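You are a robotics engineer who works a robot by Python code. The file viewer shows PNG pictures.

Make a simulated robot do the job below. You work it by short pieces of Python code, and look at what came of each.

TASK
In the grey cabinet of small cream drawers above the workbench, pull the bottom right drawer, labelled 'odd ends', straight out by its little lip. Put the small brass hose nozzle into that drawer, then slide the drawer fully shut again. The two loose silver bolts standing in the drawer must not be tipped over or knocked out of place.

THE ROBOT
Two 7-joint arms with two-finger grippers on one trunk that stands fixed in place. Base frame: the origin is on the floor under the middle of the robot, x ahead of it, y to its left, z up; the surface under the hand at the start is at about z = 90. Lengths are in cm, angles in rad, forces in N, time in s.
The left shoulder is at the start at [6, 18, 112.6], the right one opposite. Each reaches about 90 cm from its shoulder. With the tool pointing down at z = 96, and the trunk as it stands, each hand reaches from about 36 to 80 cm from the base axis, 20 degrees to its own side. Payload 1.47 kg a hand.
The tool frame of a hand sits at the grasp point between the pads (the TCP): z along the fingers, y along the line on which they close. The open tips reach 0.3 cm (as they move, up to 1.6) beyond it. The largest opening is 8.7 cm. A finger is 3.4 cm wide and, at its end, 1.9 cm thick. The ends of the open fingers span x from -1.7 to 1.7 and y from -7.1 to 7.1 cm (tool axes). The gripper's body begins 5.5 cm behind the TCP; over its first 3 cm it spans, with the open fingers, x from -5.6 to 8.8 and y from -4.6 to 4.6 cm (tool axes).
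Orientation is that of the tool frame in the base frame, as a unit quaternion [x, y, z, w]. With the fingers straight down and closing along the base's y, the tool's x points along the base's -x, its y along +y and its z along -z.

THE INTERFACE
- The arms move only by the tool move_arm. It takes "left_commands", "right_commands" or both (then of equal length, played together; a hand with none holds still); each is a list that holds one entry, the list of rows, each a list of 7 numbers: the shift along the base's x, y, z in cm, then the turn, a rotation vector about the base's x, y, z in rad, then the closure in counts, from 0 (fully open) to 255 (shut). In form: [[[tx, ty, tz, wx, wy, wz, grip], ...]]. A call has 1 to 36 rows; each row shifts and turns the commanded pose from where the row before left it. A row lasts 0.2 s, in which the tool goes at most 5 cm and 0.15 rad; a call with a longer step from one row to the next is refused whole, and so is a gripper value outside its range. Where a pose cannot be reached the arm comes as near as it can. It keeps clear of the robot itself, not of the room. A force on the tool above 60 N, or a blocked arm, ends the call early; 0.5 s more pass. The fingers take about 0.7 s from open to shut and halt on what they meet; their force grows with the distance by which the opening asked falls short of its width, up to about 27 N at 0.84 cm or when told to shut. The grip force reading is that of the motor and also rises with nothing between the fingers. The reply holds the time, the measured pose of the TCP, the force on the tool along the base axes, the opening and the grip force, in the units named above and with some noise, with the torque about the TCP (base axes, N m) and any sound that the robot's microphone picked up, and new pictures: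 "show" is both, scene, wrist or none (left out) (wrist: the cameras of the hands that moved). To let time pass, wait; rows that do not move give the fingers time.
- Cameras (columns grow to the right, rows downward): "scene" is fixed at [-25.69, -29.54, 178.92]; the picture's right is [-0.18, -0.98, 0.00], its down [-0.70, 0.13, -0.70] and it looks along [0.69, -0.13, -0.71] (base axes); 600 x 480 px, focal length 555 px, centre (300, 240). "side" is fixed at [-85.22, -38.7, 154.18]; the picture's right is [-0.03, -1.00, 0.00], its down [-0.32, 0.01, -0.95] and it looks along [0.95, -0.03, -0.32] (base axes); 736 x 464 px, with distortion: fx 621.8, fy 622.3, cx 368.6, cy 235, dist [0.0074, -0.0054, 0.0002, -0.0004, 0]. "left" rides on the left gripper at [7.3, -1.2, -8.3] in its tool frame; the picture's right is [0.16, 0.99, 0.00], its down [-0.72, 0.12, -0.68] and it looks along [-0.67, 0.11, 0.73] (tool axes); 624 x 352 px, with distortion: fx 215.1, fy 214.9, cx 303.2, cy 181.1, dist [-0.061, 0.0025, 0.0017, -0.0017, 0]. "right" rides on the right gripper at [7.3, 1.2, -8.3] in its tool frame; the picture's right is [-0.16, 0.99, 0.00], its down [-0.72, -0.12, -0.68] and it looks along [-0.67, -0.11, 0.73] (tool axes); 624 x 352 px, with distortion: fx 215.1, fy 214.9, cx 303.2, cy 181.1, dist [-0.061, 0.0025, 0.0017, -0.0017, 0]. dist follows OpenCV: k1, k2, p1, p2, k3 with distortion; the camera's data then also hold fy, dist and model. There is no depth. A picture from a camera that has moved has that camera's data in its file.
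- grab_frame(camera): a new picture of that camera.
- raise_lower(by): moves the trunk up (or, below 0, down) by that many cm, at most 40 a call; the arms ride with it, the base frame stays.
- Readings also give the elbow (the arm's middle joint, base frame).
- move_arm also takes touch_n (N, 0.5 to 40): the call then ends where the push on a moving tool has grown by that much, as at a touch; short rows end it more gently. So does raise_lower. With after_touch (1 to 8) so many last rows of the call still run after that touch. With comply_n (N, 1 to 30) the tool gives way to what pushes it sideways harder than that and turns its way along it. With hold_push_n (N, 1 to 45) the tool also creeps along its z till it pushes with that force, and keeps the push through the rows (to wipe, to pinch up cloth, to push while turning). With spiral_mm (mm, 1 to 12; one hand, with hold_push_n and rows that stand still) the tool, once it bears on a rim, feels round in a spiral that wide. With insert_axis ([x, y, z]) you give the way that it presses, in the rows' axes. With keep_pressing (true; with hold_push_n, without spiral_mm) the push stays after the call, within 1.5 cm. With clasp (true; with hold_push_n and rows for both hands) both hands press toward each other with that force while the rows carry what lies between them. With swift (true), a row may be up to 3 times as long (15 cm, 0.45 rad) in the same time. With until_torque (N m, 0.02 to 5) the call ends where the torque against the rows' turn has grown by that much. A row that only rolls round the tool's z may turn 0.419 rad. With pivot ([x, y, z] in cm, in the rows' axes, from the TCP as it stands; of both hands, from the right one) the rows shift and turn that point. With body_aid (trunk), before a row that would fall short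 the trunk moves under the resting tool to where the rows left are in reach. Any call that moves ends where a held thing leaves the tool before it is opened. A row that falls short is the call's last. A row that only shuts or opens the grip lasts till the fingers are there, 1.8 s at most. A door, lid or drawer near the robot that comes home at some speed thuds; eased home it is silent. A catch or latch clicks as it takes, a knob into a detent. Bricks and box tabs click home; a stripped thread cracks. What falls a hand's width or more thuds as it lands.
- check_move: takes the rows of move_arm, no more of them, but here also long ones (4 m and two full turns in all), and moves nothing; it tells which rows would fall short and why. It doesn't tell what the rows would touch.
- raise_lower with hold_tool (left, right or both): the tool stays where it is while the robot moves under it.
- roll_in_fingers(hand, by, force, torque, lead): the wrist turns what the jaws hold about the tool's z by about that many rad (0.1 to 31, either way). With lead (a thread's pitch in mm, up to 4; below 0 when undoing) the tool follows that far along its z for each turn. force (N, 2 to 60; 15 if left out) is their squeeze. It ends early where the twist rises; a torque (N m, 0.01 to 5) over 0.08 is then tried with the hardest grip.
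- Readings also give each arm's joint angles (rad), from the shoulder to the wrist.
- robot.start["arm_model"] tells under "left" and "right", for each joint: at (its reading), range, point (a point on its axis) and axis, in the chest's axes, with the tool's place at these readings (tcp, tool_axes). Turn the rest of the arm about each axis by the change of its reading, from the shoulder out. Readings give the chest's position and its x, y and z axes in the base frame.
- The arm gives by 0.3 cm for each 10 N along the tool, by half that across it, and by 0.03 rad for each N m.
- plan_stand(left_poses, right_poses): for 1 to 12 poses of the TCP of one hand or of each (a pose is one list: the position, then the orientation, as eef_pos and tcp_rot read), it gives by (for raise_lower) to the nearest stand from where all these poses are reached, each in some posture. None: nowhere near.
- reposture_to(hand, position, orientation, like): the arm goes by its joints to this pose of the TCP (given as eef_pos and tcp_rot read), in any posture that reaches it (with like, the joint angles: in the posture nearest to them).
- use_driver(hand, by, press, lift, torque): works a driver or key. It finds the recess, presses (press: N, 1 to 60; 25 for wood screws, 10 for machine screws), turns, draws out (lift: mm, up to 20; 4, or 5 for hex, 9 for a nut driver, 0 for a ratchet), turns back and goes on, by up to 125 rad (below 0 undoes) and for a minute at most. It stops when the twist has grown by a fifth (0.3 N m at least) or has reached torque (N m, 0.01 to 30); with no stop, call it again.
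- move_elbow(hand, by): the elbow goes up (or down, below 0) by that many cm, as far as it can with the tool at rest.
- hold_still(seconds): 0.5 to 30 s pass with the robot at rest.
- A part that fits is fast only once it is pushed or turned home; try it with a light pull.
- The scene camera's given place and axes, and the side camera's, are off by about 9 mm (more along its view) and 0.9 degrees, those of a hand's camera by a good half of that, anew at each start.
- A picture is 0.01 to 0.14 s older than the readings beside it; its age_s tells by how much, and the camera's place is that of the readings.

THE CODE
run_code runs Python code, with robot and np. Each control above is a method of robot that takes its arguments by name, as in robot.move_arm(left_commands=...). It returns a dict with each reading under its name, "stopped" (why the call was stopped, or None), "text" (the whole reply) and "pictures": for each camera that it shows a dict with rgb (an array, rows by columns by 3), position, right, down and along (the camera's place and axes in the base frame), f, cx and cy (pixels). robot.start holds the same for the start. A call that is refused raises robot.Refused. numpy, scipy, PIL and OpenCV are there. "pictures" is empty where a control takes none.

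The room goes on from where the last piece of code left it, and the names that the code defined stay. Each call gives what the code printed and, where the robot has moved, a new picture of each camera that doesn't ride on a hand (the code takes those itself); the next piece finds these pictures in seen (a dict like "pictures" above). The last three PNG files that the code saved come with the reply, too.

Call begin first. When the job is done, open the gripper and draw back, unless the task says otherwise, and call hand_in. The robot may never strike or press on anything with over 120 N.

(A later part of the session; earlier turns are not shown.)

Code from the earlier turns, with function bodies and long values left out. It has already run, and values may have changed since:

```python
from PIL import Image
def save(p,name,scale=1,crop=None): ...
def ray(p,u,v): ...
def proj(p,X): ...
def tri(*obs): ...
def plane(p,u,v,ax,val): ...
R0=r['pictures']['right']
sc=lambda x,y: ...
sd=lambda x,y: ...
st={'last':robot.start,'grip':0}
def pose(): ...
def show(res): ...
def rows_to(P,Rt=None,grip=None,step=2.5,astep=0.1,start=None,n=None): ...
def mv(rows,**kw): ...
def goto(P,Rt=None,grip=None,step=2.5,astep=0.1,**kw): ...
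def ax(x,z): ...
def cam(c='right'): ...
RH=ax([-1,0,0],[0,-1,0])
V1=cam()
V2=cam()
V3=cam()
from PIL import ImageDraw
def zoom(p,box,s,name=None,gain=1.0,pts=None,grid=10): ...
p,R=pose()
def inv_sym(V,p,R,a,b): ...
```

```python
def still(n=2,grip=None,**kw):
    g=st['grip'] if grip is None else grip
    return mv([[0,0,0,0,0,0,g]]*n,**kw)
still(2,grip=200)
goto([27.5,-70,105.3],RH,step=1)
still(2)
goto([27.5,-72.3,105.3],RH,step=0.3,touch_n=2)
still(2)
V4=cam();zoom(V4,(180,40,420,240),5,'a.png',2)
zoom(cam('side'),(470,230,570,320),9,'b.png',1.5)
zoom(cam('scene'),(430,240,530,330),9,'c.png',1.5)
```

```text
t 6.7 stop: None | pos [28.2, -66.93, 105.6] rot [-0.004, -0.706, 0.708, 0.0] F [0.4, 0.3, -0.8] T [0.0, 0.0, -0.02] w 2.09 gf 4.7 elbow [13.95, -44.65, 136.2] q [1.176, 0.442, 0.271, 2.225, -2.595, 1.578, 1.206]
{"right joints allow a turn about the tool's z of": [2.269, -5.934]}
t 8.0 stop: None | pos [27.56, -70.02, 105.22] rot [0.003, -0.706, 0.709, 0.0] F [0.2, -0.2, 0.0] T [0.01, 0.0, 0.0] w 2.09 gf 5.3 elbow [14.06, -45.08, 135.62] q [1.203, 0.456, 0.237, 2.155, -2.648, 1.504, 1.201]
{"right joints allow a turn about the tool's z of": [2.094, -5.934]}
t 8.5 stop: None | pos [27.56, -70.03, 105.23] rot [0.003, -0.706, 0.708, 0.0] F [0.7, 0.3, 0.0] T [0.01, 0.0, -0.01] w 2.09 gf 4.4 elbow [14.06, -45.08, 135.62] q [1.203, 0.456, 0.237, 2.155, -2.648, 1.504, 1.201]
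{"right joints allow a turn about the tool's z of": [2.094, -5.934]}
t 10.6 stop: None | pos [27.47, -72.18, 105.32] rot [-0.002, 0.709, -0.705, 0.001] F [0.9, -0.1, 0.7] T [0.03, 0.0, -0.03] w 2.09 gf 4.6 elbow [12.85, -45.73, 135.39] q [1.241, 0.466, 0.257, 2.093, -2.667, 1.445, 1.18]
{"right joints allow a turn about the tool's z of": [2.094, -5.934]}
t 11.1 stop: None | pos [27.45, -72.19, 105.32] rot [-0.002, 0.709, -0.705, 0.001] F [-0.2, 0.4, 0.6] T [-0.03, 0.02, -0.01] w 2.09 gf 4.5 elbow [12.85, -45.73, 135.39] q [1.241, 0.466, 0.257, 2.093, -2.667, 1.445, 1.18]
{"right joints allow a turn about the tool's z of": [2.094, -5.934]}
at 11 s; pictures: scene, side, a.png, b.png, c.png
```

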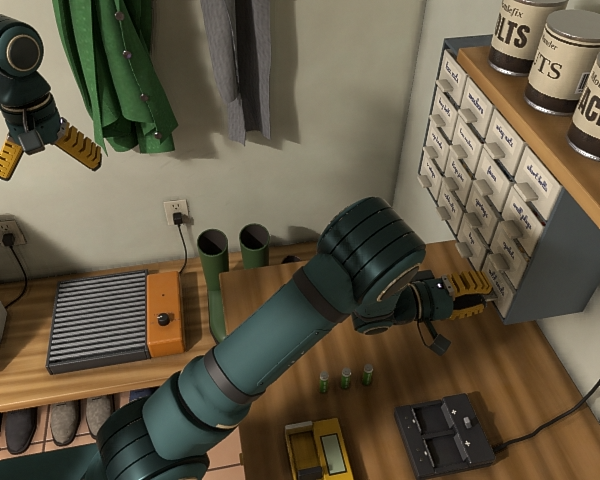

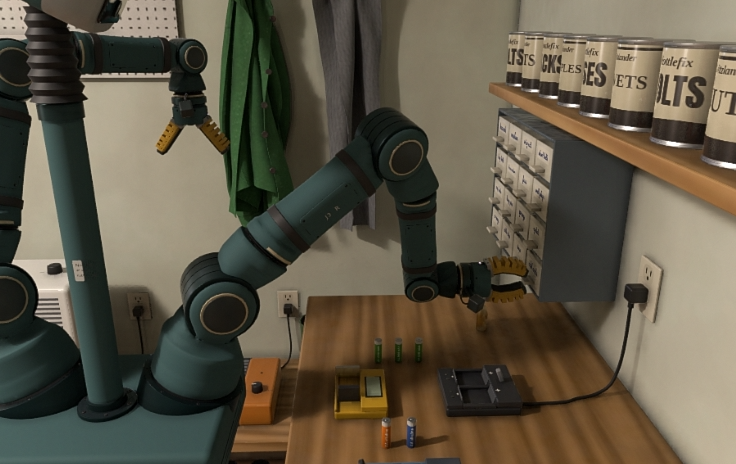

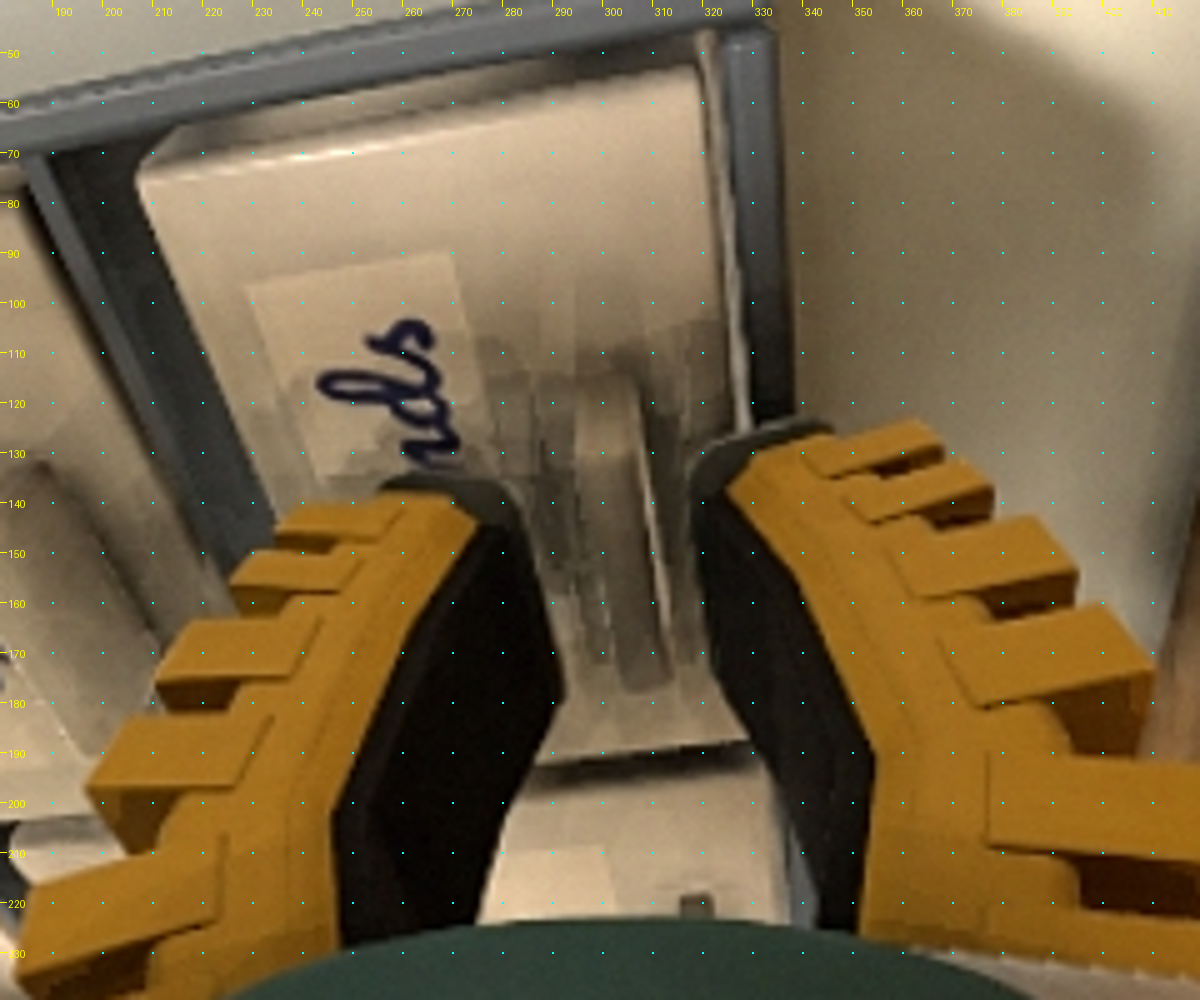

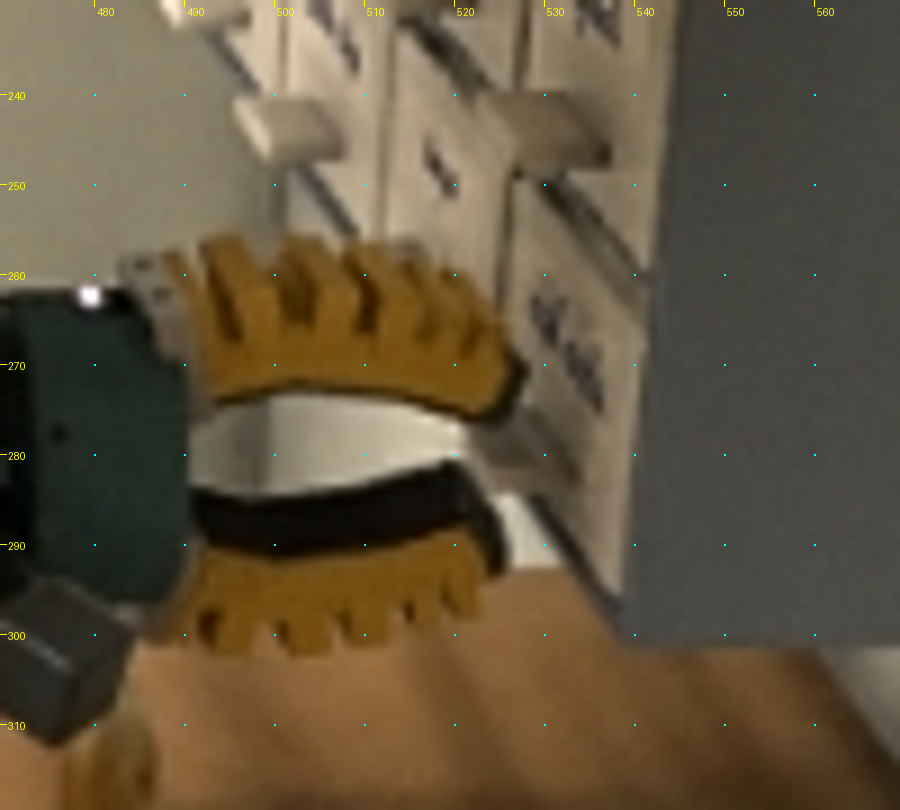

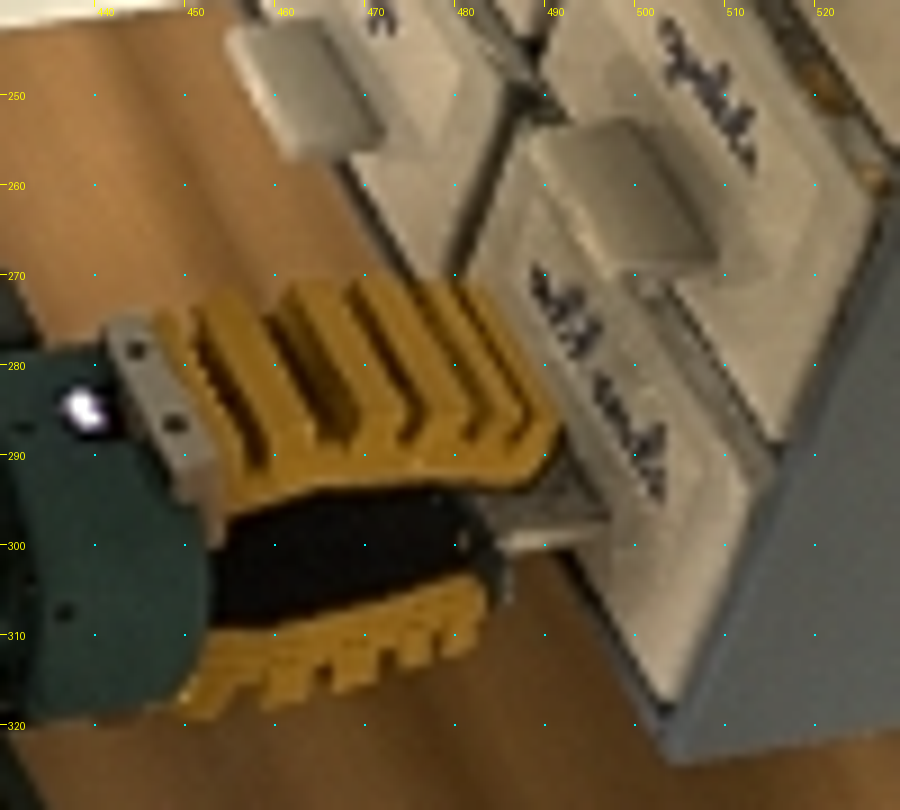

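```python
mv([[0,-0.1,0,0,0,0,200]]*24,touch_n=2)
still(3)
zoom(cam('side'),(470,230,570,320),9,'b.png',1.5)
V5=cam();zoom(V5,(180,40,420,240),5,'a.png',2)
```

```text
t 14.5 stop: stopped in row 14 (right hand): the force on the tool changed by as much as was asked; the commanded pose now lies on the row's line, as far along as the tool got | pos [27.52, -73.46, 105.4] rot [-0.001, 0.709, -0.705, 0.002] F [-0.3, 0.7, 0.3] T [-0.01, -0.01, 0.0] w 2.09 gf 5.3 elbow [13.2, -46.06, 135.2] q [1.246, 0.473, 0.248, 2.056, -2.676, 1.414, 1.175]
{"right joints allow a turn about the tool's z of": [2.094, -5.934], 'stopped in row 14 (right hand)': "the force on the tool changed by as much as was asked; the commanded pose now lies on the row's line, as far along as the tool got"}
t 15.1 stop: None | pos [27.52, -73.46, 105.39] rot [-0.001, 0.709, -0.705, 0.002] F [-0.4, -0.2, 0.5] T [0.0, 0.01, -0.02] w 2.09 gf 4.7 elbow [13.2, -46.06, 135.2] q [1.246, 0.473, 0.248, 2.056, -2.676, 1.414, 1.175]
{"right joints allow a turn about the tool's z of": [2.094, -5.934]}
at 15 s; pictures: scene, side, b.png, a.png
```

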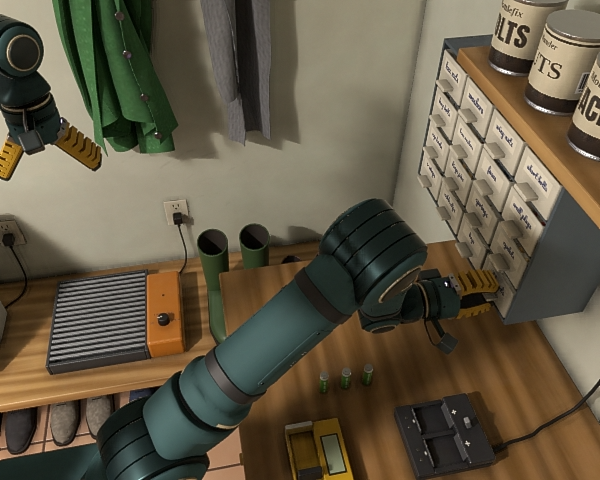

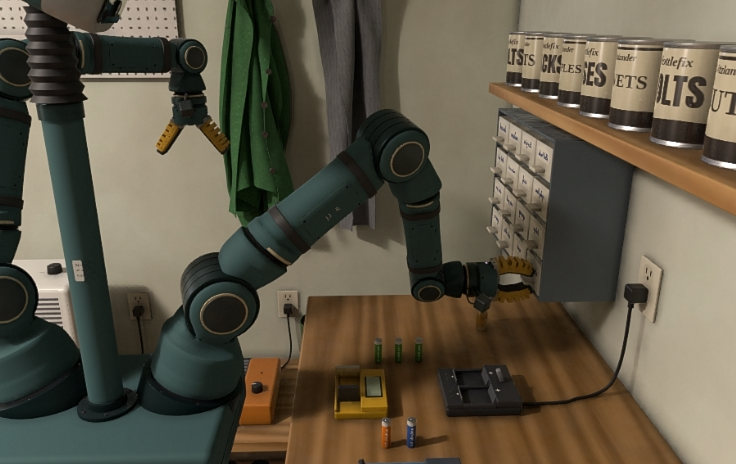

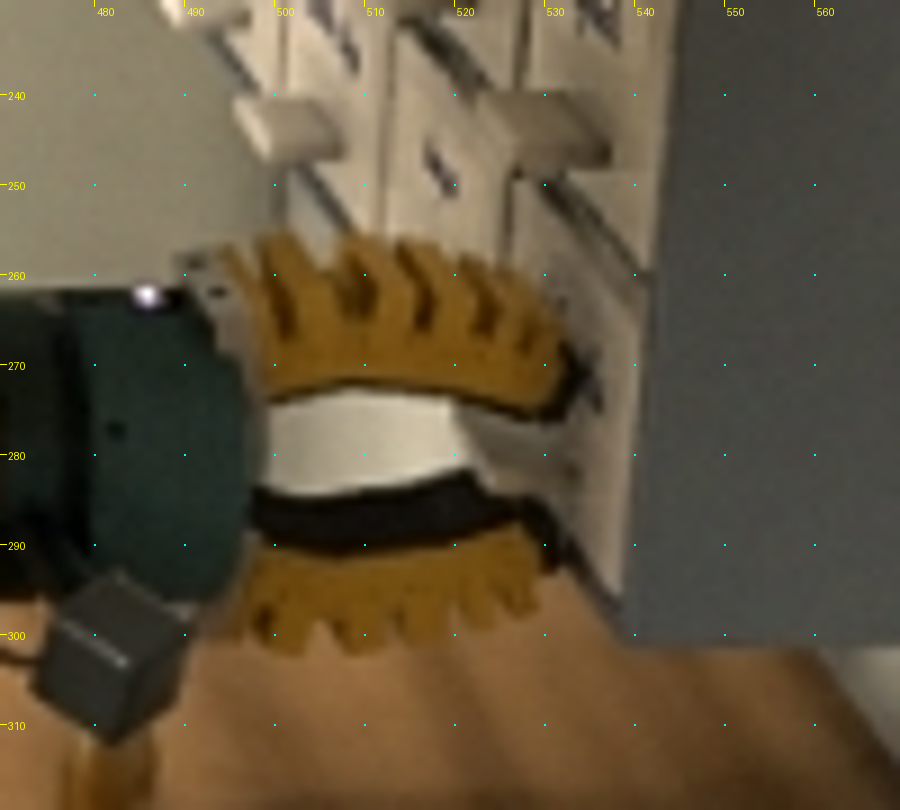

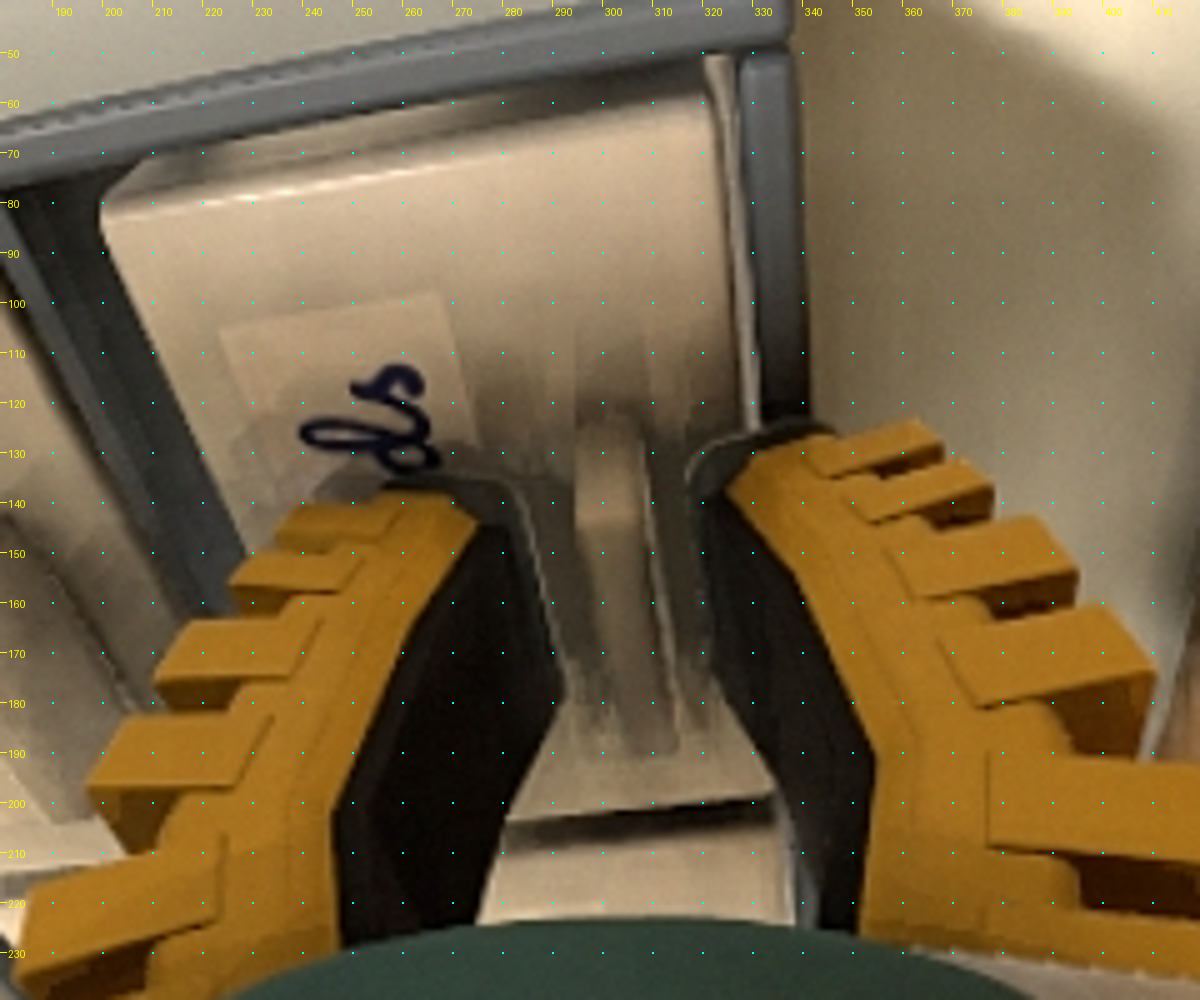

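```python
mv([[0,0.1,-0.03,0,0,0,200]]*2+[[0,0,0,0,0,0,200]])
for g in (215,228):
    still(3,grip=g)
V6=cam();zoom(V6,(240,90,360,210),8,'a.png',2.5)
zoom(cam('side'),(470,230,570,320),9,'b.png',1.5)
```

```text
t 15.8 stop: None | pos [27.38, -73.2, 105.35] rot [-0.002, 0.709, -0.705, 0.001] F [0.6, -1.0, 0.3] T [-0.02, 0.01, -0.03] w 2.09 gf 5.2 elbow [13.09, -45.83, 135.06] q [1.244, 0.471, 0.248, 2.065, -2.676, 1.421, 1.176]
{"right joints allow a turn about the tool's z of": [2.094, -5.934]}
t 17.0 stop: None | pos [27.38, -73.2, 105.35] rot [0.001, 0.708, -0.706, -0.002] F [0.0, -0.2, 0.0] T [-0.01, 0.01, -0.02] w 1.56 gf 4.8 elbow [13.27, -45.98, 135.32] q [1.243, 0.473, 0.248, 2.061, -2.665, 1.424, 1.173]
{"right joints allow a turn about the tool's z of": [2.094, -5.934]}
t 18.2 stop: None | pos [27.38, -73.2, 105.35] rot [0.001, 0.708, -0.706, -0.002] F [0.4, 0.3, 0.6] T [0.01, -0.02, -0.01] w 1.17 gf 5.9 elbow [13.27, -45.98, 135.32] q [1.243, 0.473, 0.248, 2.061, -2.665, 1.424, 1.173]
{"right joints allow a turn about the tool's z of": [2.094, -5.934]}
at 18 s; pictures: scene, side, a.png, b.png
```

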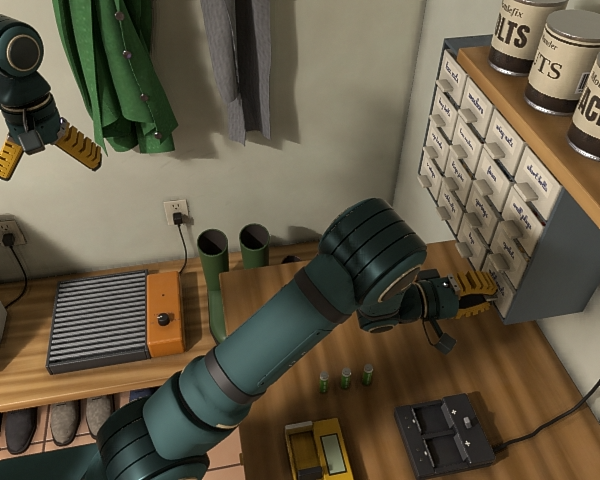

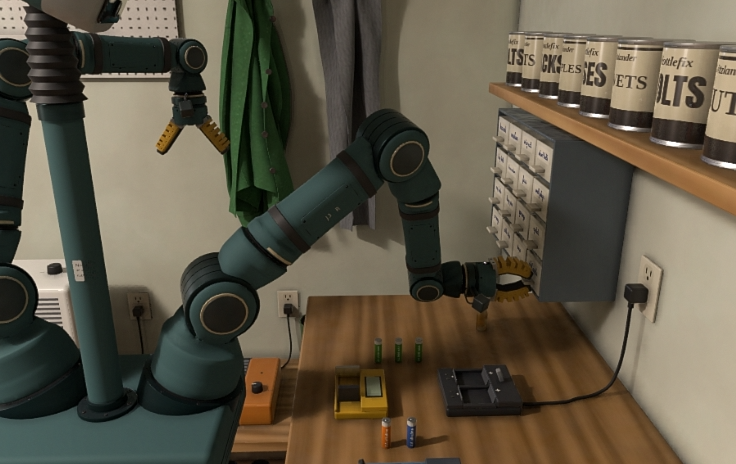

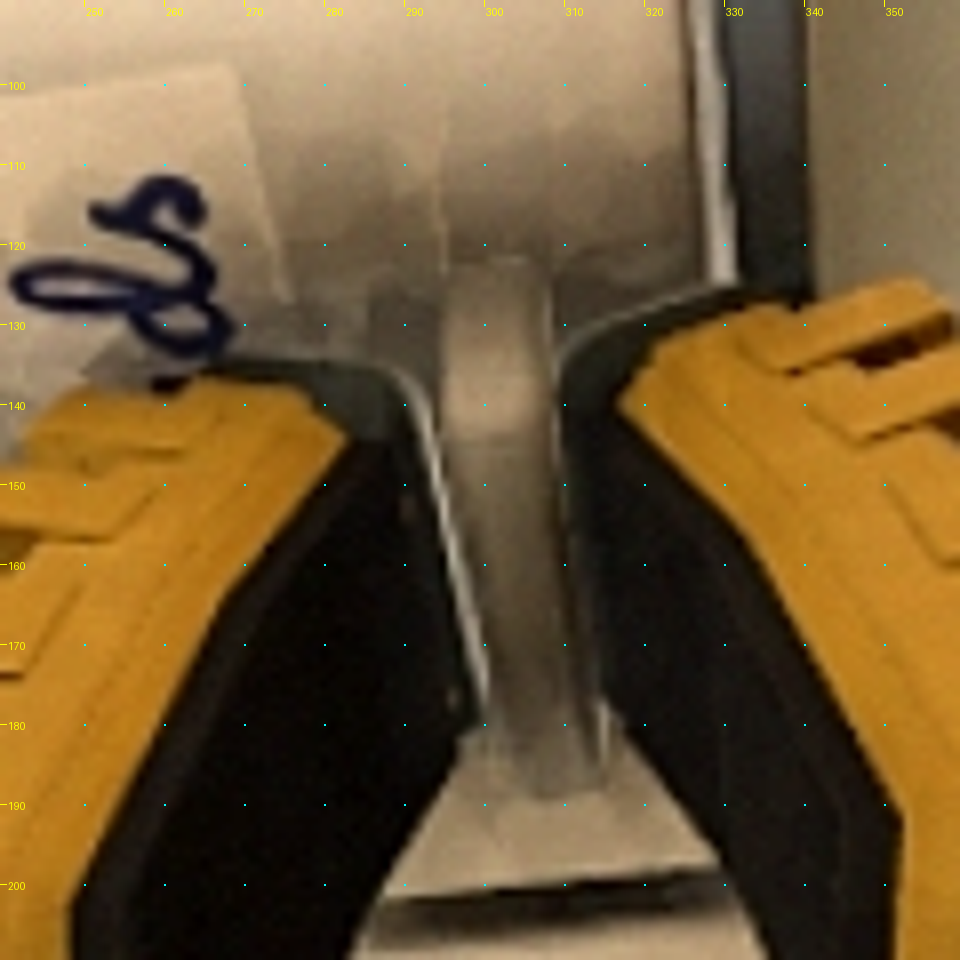

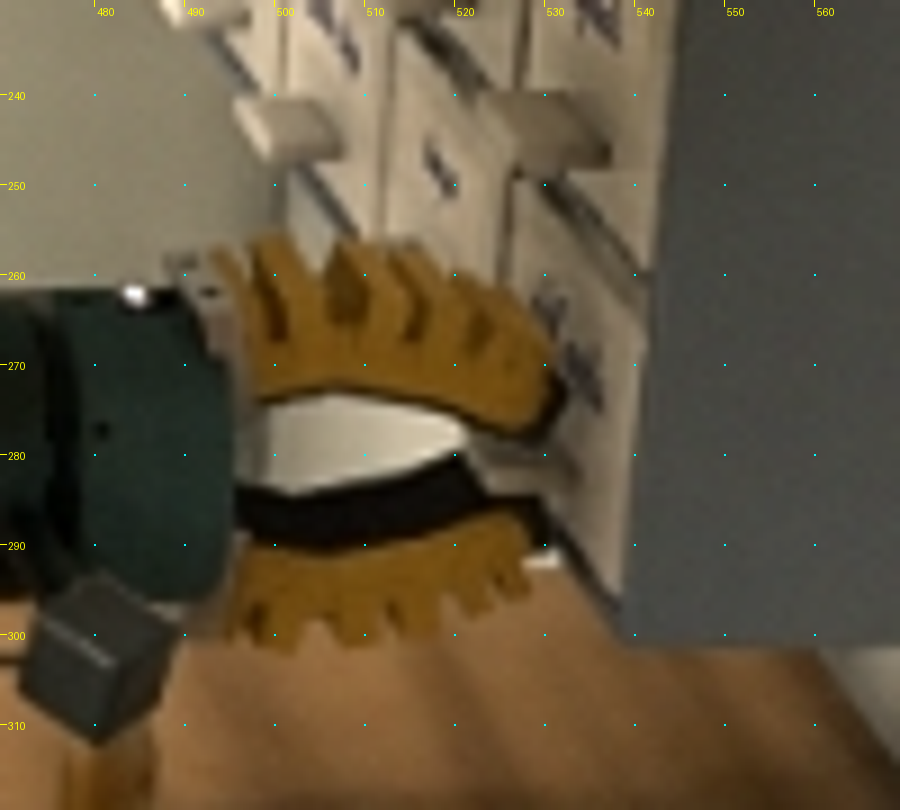

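```python
mv([[0,0,-0.05,0,0,0,228]]+[[0,0,0,0,0,0,228]]*2)
still(4,grip=240)
still(4,grip=255)
V6=cam();zoom(V6,(180,40,420,240),5,'a.png',2)
```

```text
t 18.9 stop: None | pos [27.47, -73.2, 105.38] rot [0.002, 0.708, -0.706, -0.001] F [0.5, -0.4, 0.4] T [-0.01, -0.01, -0.02] w 1.17 gf 5.6 elbow [13.08, -46.25, 135.08] q [1.241, 0.476, 0.248, 2.058, -2.663, 1.426, 1.173]
{"right joints allow a turn about the tool's z of": [2.094, -5.934]}
t 20.1 stop: None | pos [27.47, -73.2, 105.38] rot [0.001, 0.708, -0.706, -0.002] F [-0.4, -0.4, 0.1] T [0.0, 0.0, 0.02] w 0.76 gf 5.7 elbow [13.08, -46.25, 135.08] q [1.241, 0.476, 0.248, 2.058, -2.663, 1.426, 1.173]
{"right joints allow a turn about the tool's z of": [2.094, -5.934]}
t 21.5 stop: None | pos [27.64, -73.11, 105.27] rot [0.001, 0.708, -0.706, -0.002] F [-0.5, 3.6, -0.1] T [0.0, 0.01, 0.02] w 0.1 gf 25.2 elbow [13.08, -46.25, 135.08] q [1.239, 0.476, 0.25, 2.061, -2.662, 1.428, 1.173]
{"right joints allow a turn about the tool's z of": [2.094, -5.934]}
at 22 s; pictures: scene, side, a.png
```

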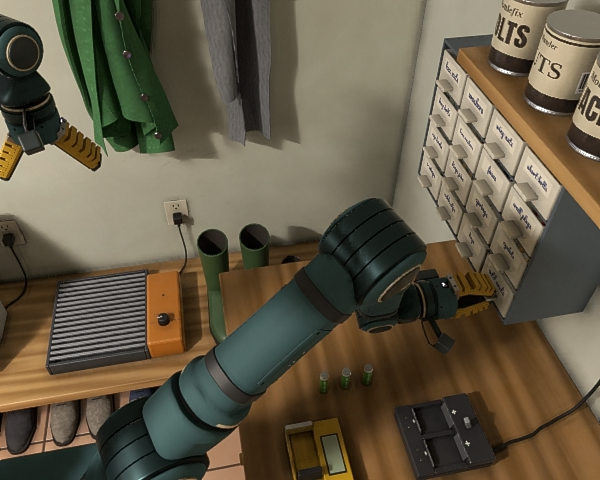

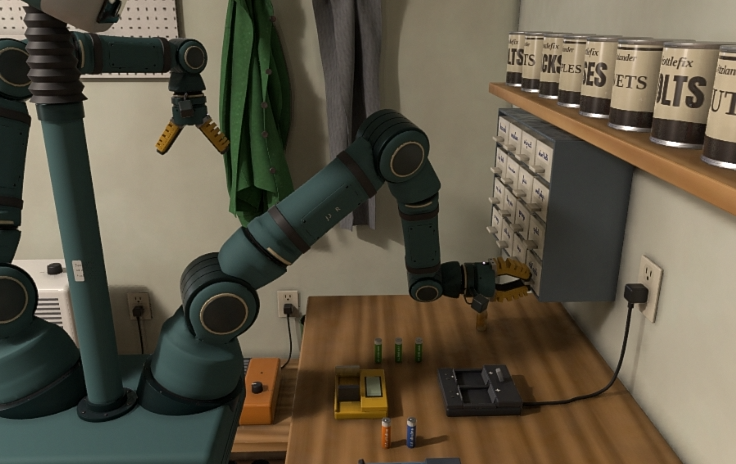

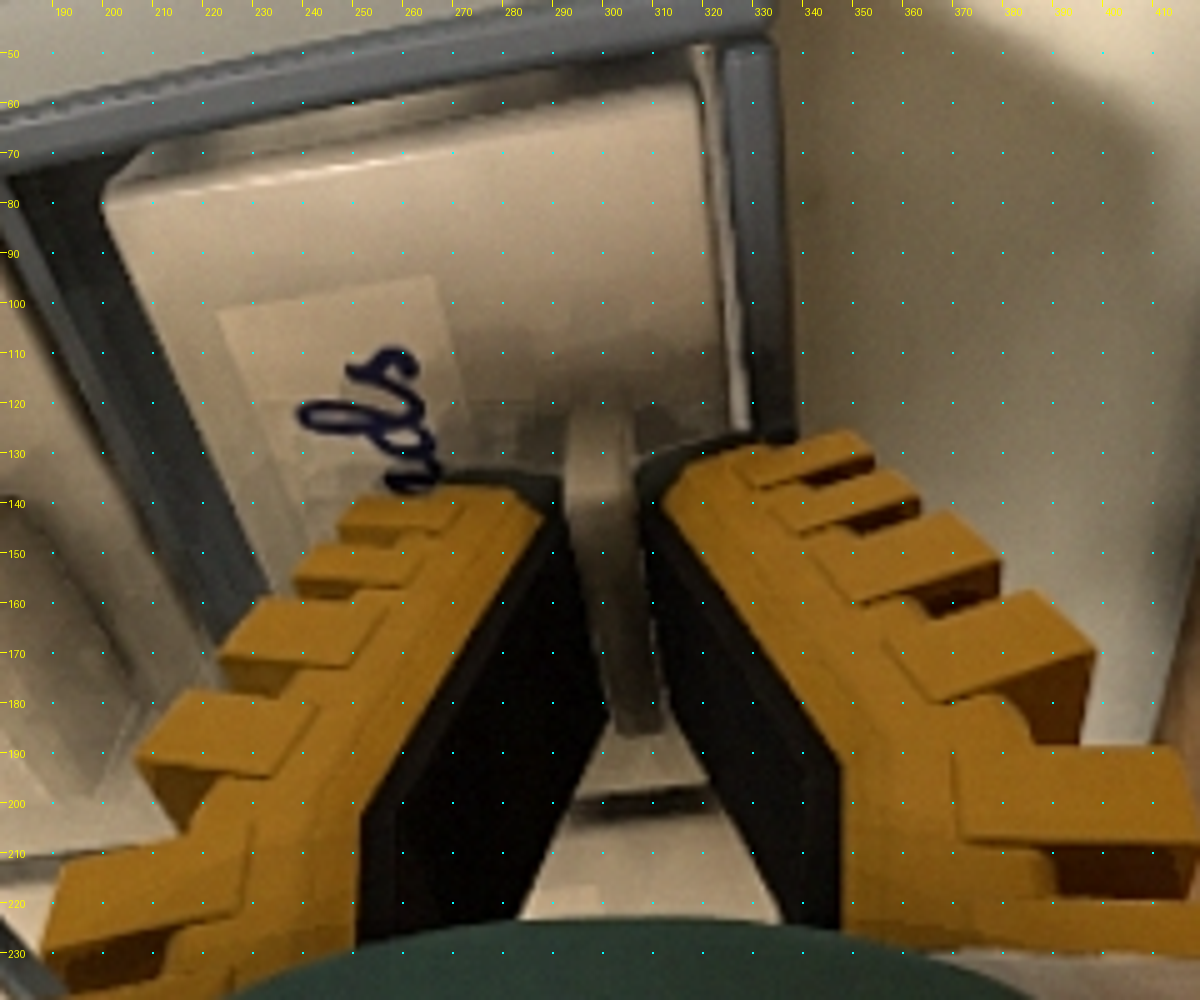

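```python
def ramp(d,vmax=0.2,acc=0.04):
    # per-row steps with soft start and end
    d=np.array(d,float);L=np.linalg.norm(d)
    for n in range(2,200):
        s=np.minimum(np.minimum(np.arange(1,n+1),np.arange(n,0,-1))*acc,vmax)
        if s.sum()>=L: break
    s=s/s.sum()
    return [[*map(float,d*k),0,0,0,st['grip']] for k in s]
mv(ramp([0,1.0,0],0.12,0.03),touch_n=15)
still(3)
V7=cam();zoom(V7,(140,0,440,240),4,'a.png',2)
```

```text
t 24.1 stop: None | pos [27.51, -72.25, 105.3] rot [0.002, 0.708, -0.706, -0.001] F [3.5, -0.4, -0.9] T [0.02, -0.02, 0.01] w 0.0 gf 25.6 elbow [13.38, -45.66, 134.96] q [1.232, 0.469, 0.25, 2.089, -2.656, 1.449, 1.18]
{"right joints allow a turn about the tool's z of": [2.094, -5.934]}
t 24.8 stop: None | pos [27.51, -72.24, 105.3] rot [0.002, 0.708, -0.706, -0.001] F [2.5, -0.3, -0.1] T [-0.01, -0.01, 0.01] w 0.0 gf 25.2 elbow [13.38, -45.66, 134.96] q [1.232, 0.469, 0.25, 2.089, -2.656, 1.45, 1.18]
{"right joints allow a turn about the tool's z of": [2.094, -5.934]}
at 25 s; pictures: scene, side, a.png
```

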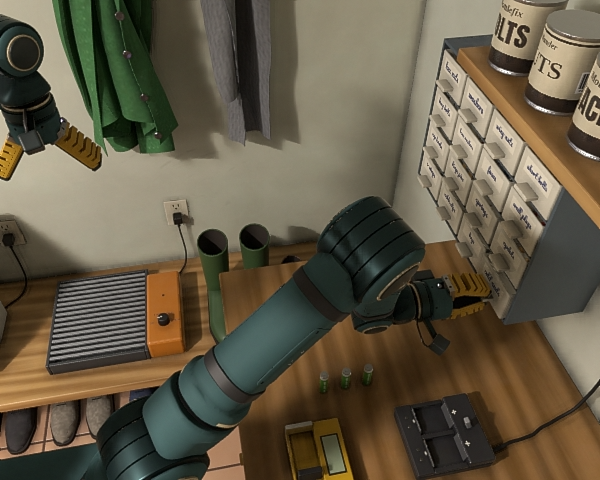

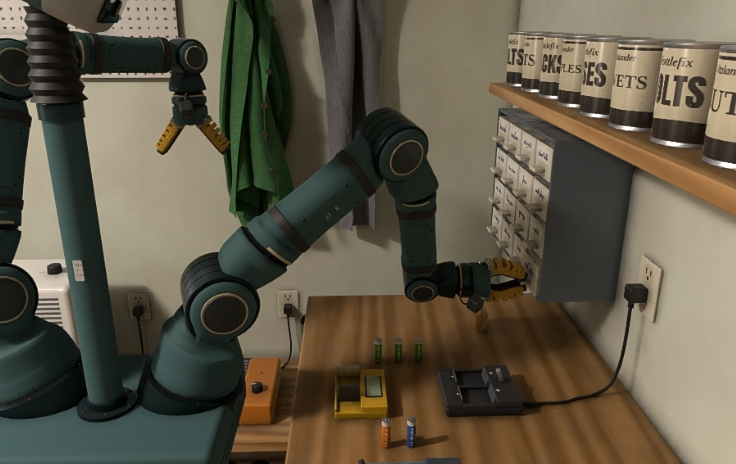

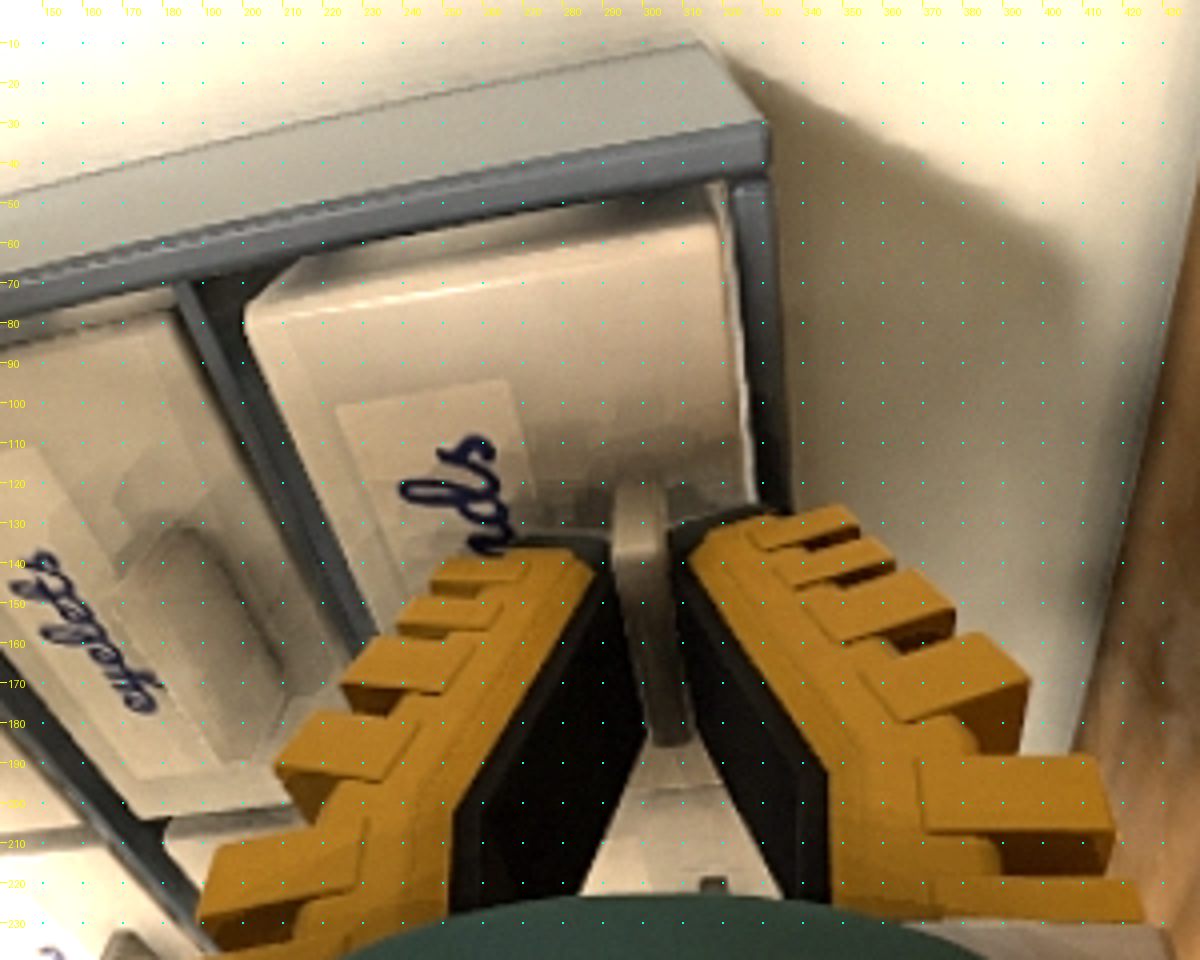

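```python
mv(ramp([0.04,4.0,0],0.2,0.04),touch_n=10)
still(3)
V8=cam();zoom(V8,(140,0,440,240),4,'a.png',2)
zoom(cam('scene'),(430,230,550,330),9,'c.png',1.5)
```

```text
t 30.0 stop: None | pos [27.54, -68.36, 105.2] rot [0.002, 0.708, -0.706, -0.001] F [2.9, -0.6, -0.1] T [-0.01, -0.03, -0.01] w 0.0 gf 25.6 elbow [13.67, -45.04, 135.79] q [1.199, 0.445, 0.262, 2.201, -2.618, 1.541, 1.203]
{"right joints allow a turn about the tool's z of": [2.269, -5.934]}
t 30.7 stop: None | pos [27.54, -68.36, 105.2] rot [0.002, 0.708, -0.706, -0.001] F [3.0, -0.2, 1.0] T [0.01, 0.0, 0.06] w 0.0 gf 26.0 elbow [13.67, -45.04, 135.79] q [1.199, 0.445, 0.262, 2.201, -2.618, 1.541, 1.203]
{"right joints allow a turn about the tool's z of": [2.269, -5.934]}
at 31 s; pictures: scene, side, a.png, c.png
```

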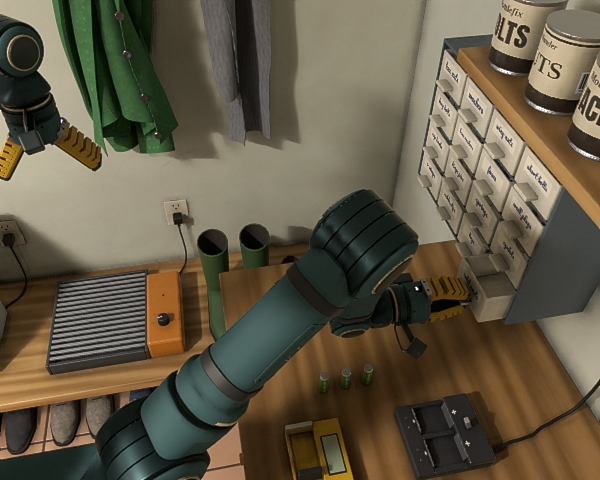

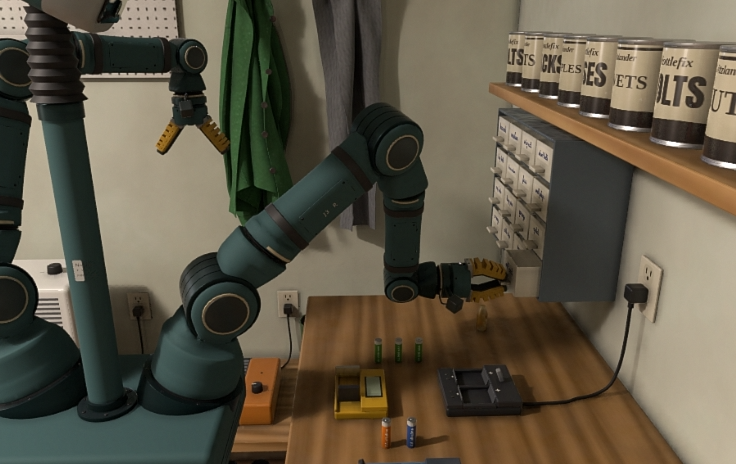

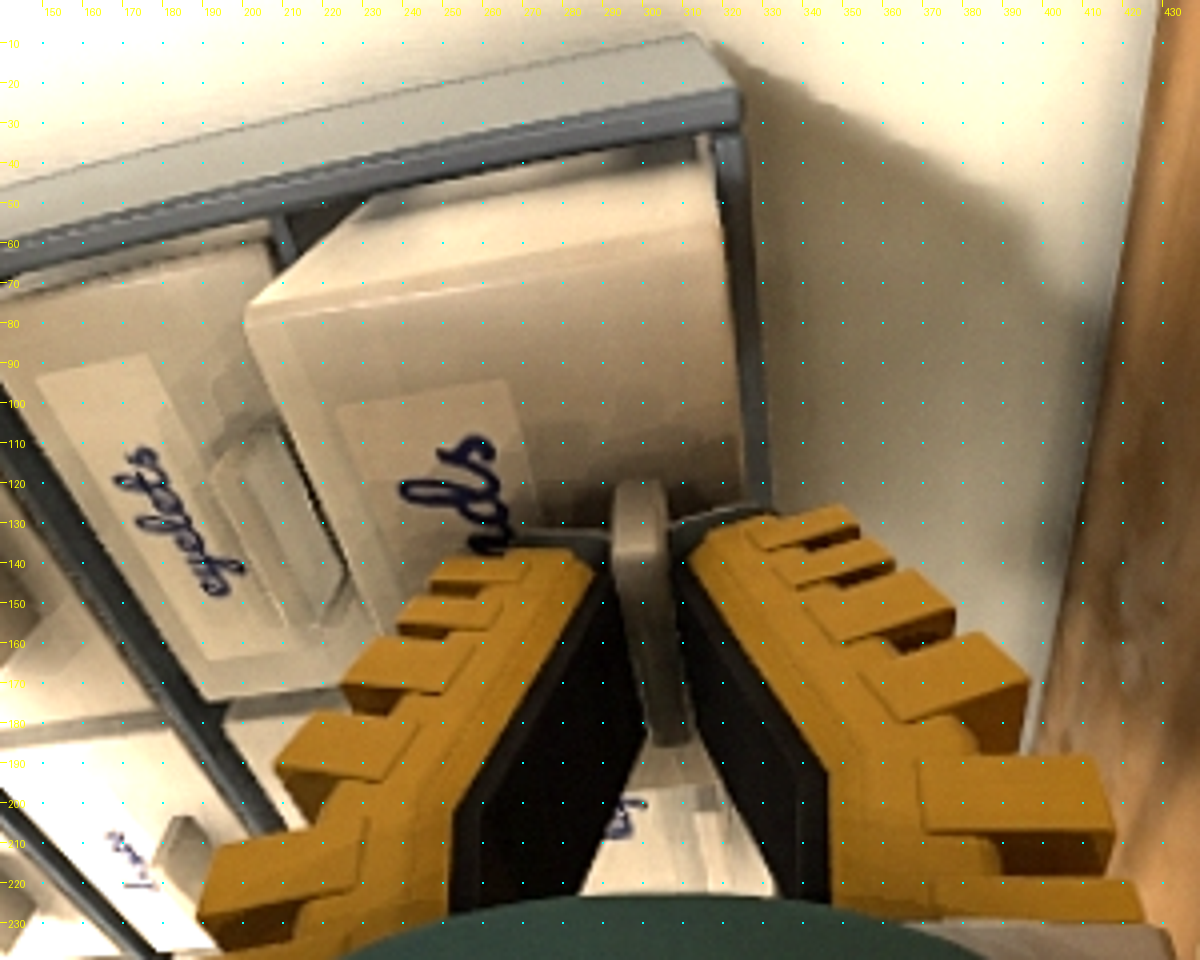

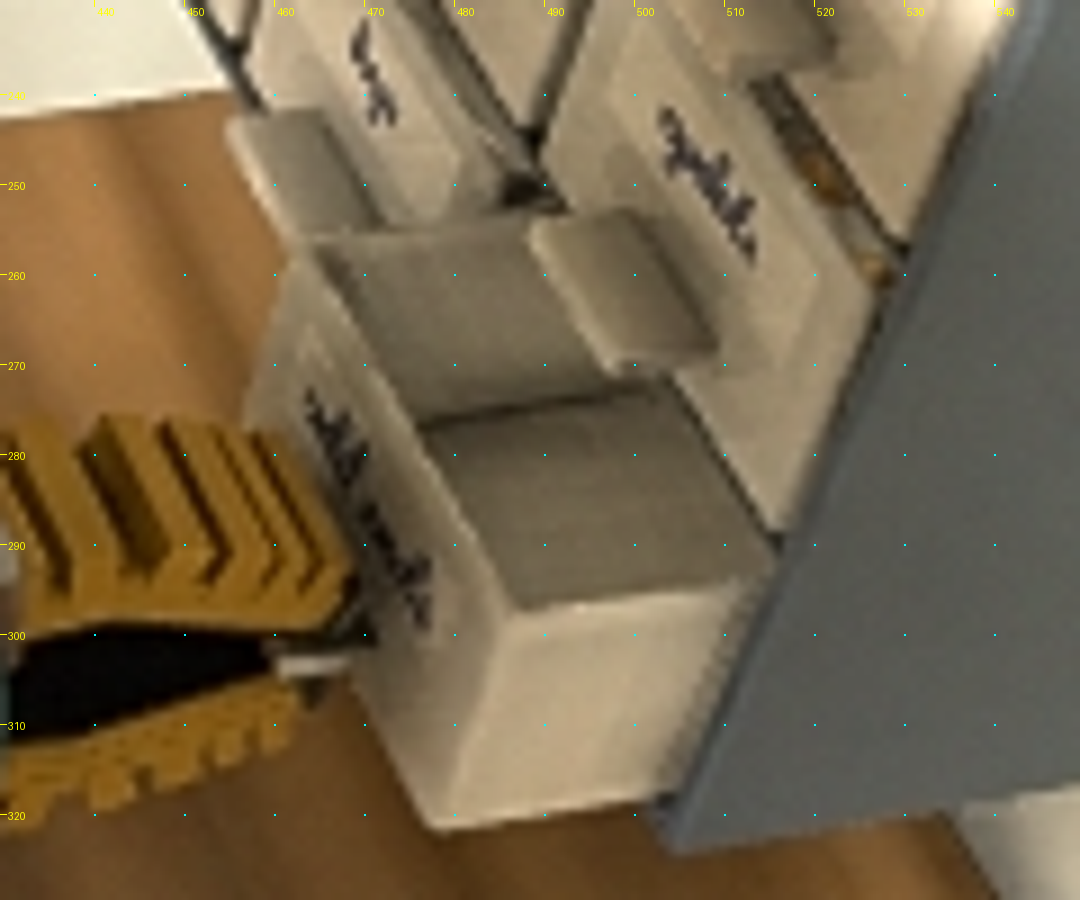

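```python
mv(ramp([0.04,3.0,0],0.15,0.03),touch_n=4)
still(3)
V8=cam();zoom(V8,(140,0,440,240),4,'a.png',2)
zoom(cam('scene'),(420,230,540,330),9,'c.png',1.5)
```

```text
t 36.1 stop: None | pos [27.46, -65.2, 105.26] rot [0.002, 0.708, -0.706, -0.001] F [2.7, 0.5, -0.6] T [0.03, 0.02, -0.02] w 0.0 gf 25.6 elbow [14.02, -44.45, 136.52] q [1.166, 0.433, 0.274, 2.285, -2.58, 1.618, 1.223]
{"right joints allow a turn about the tool's z of": [2.269, -5.934]}
t 36.8 stop: None | pos [27.46, -65.21, 105.26] rot [0.001, 0.708, -0.706, -0.001] F [3.3, 1.0, 0.1] T [-0.02, 0.04, -0.01] w 0.0 gf 25.6 elbow [14.02, -44.45, 136.52] q [1.168, 0.433, 0.274, 2.285, -2.58, 1.618, 1.223]
{"right joints allow a turn about the tool's z of": [2.269, -5.934]}
at 37 s; pictures: scene, side, a.png, c.png
```

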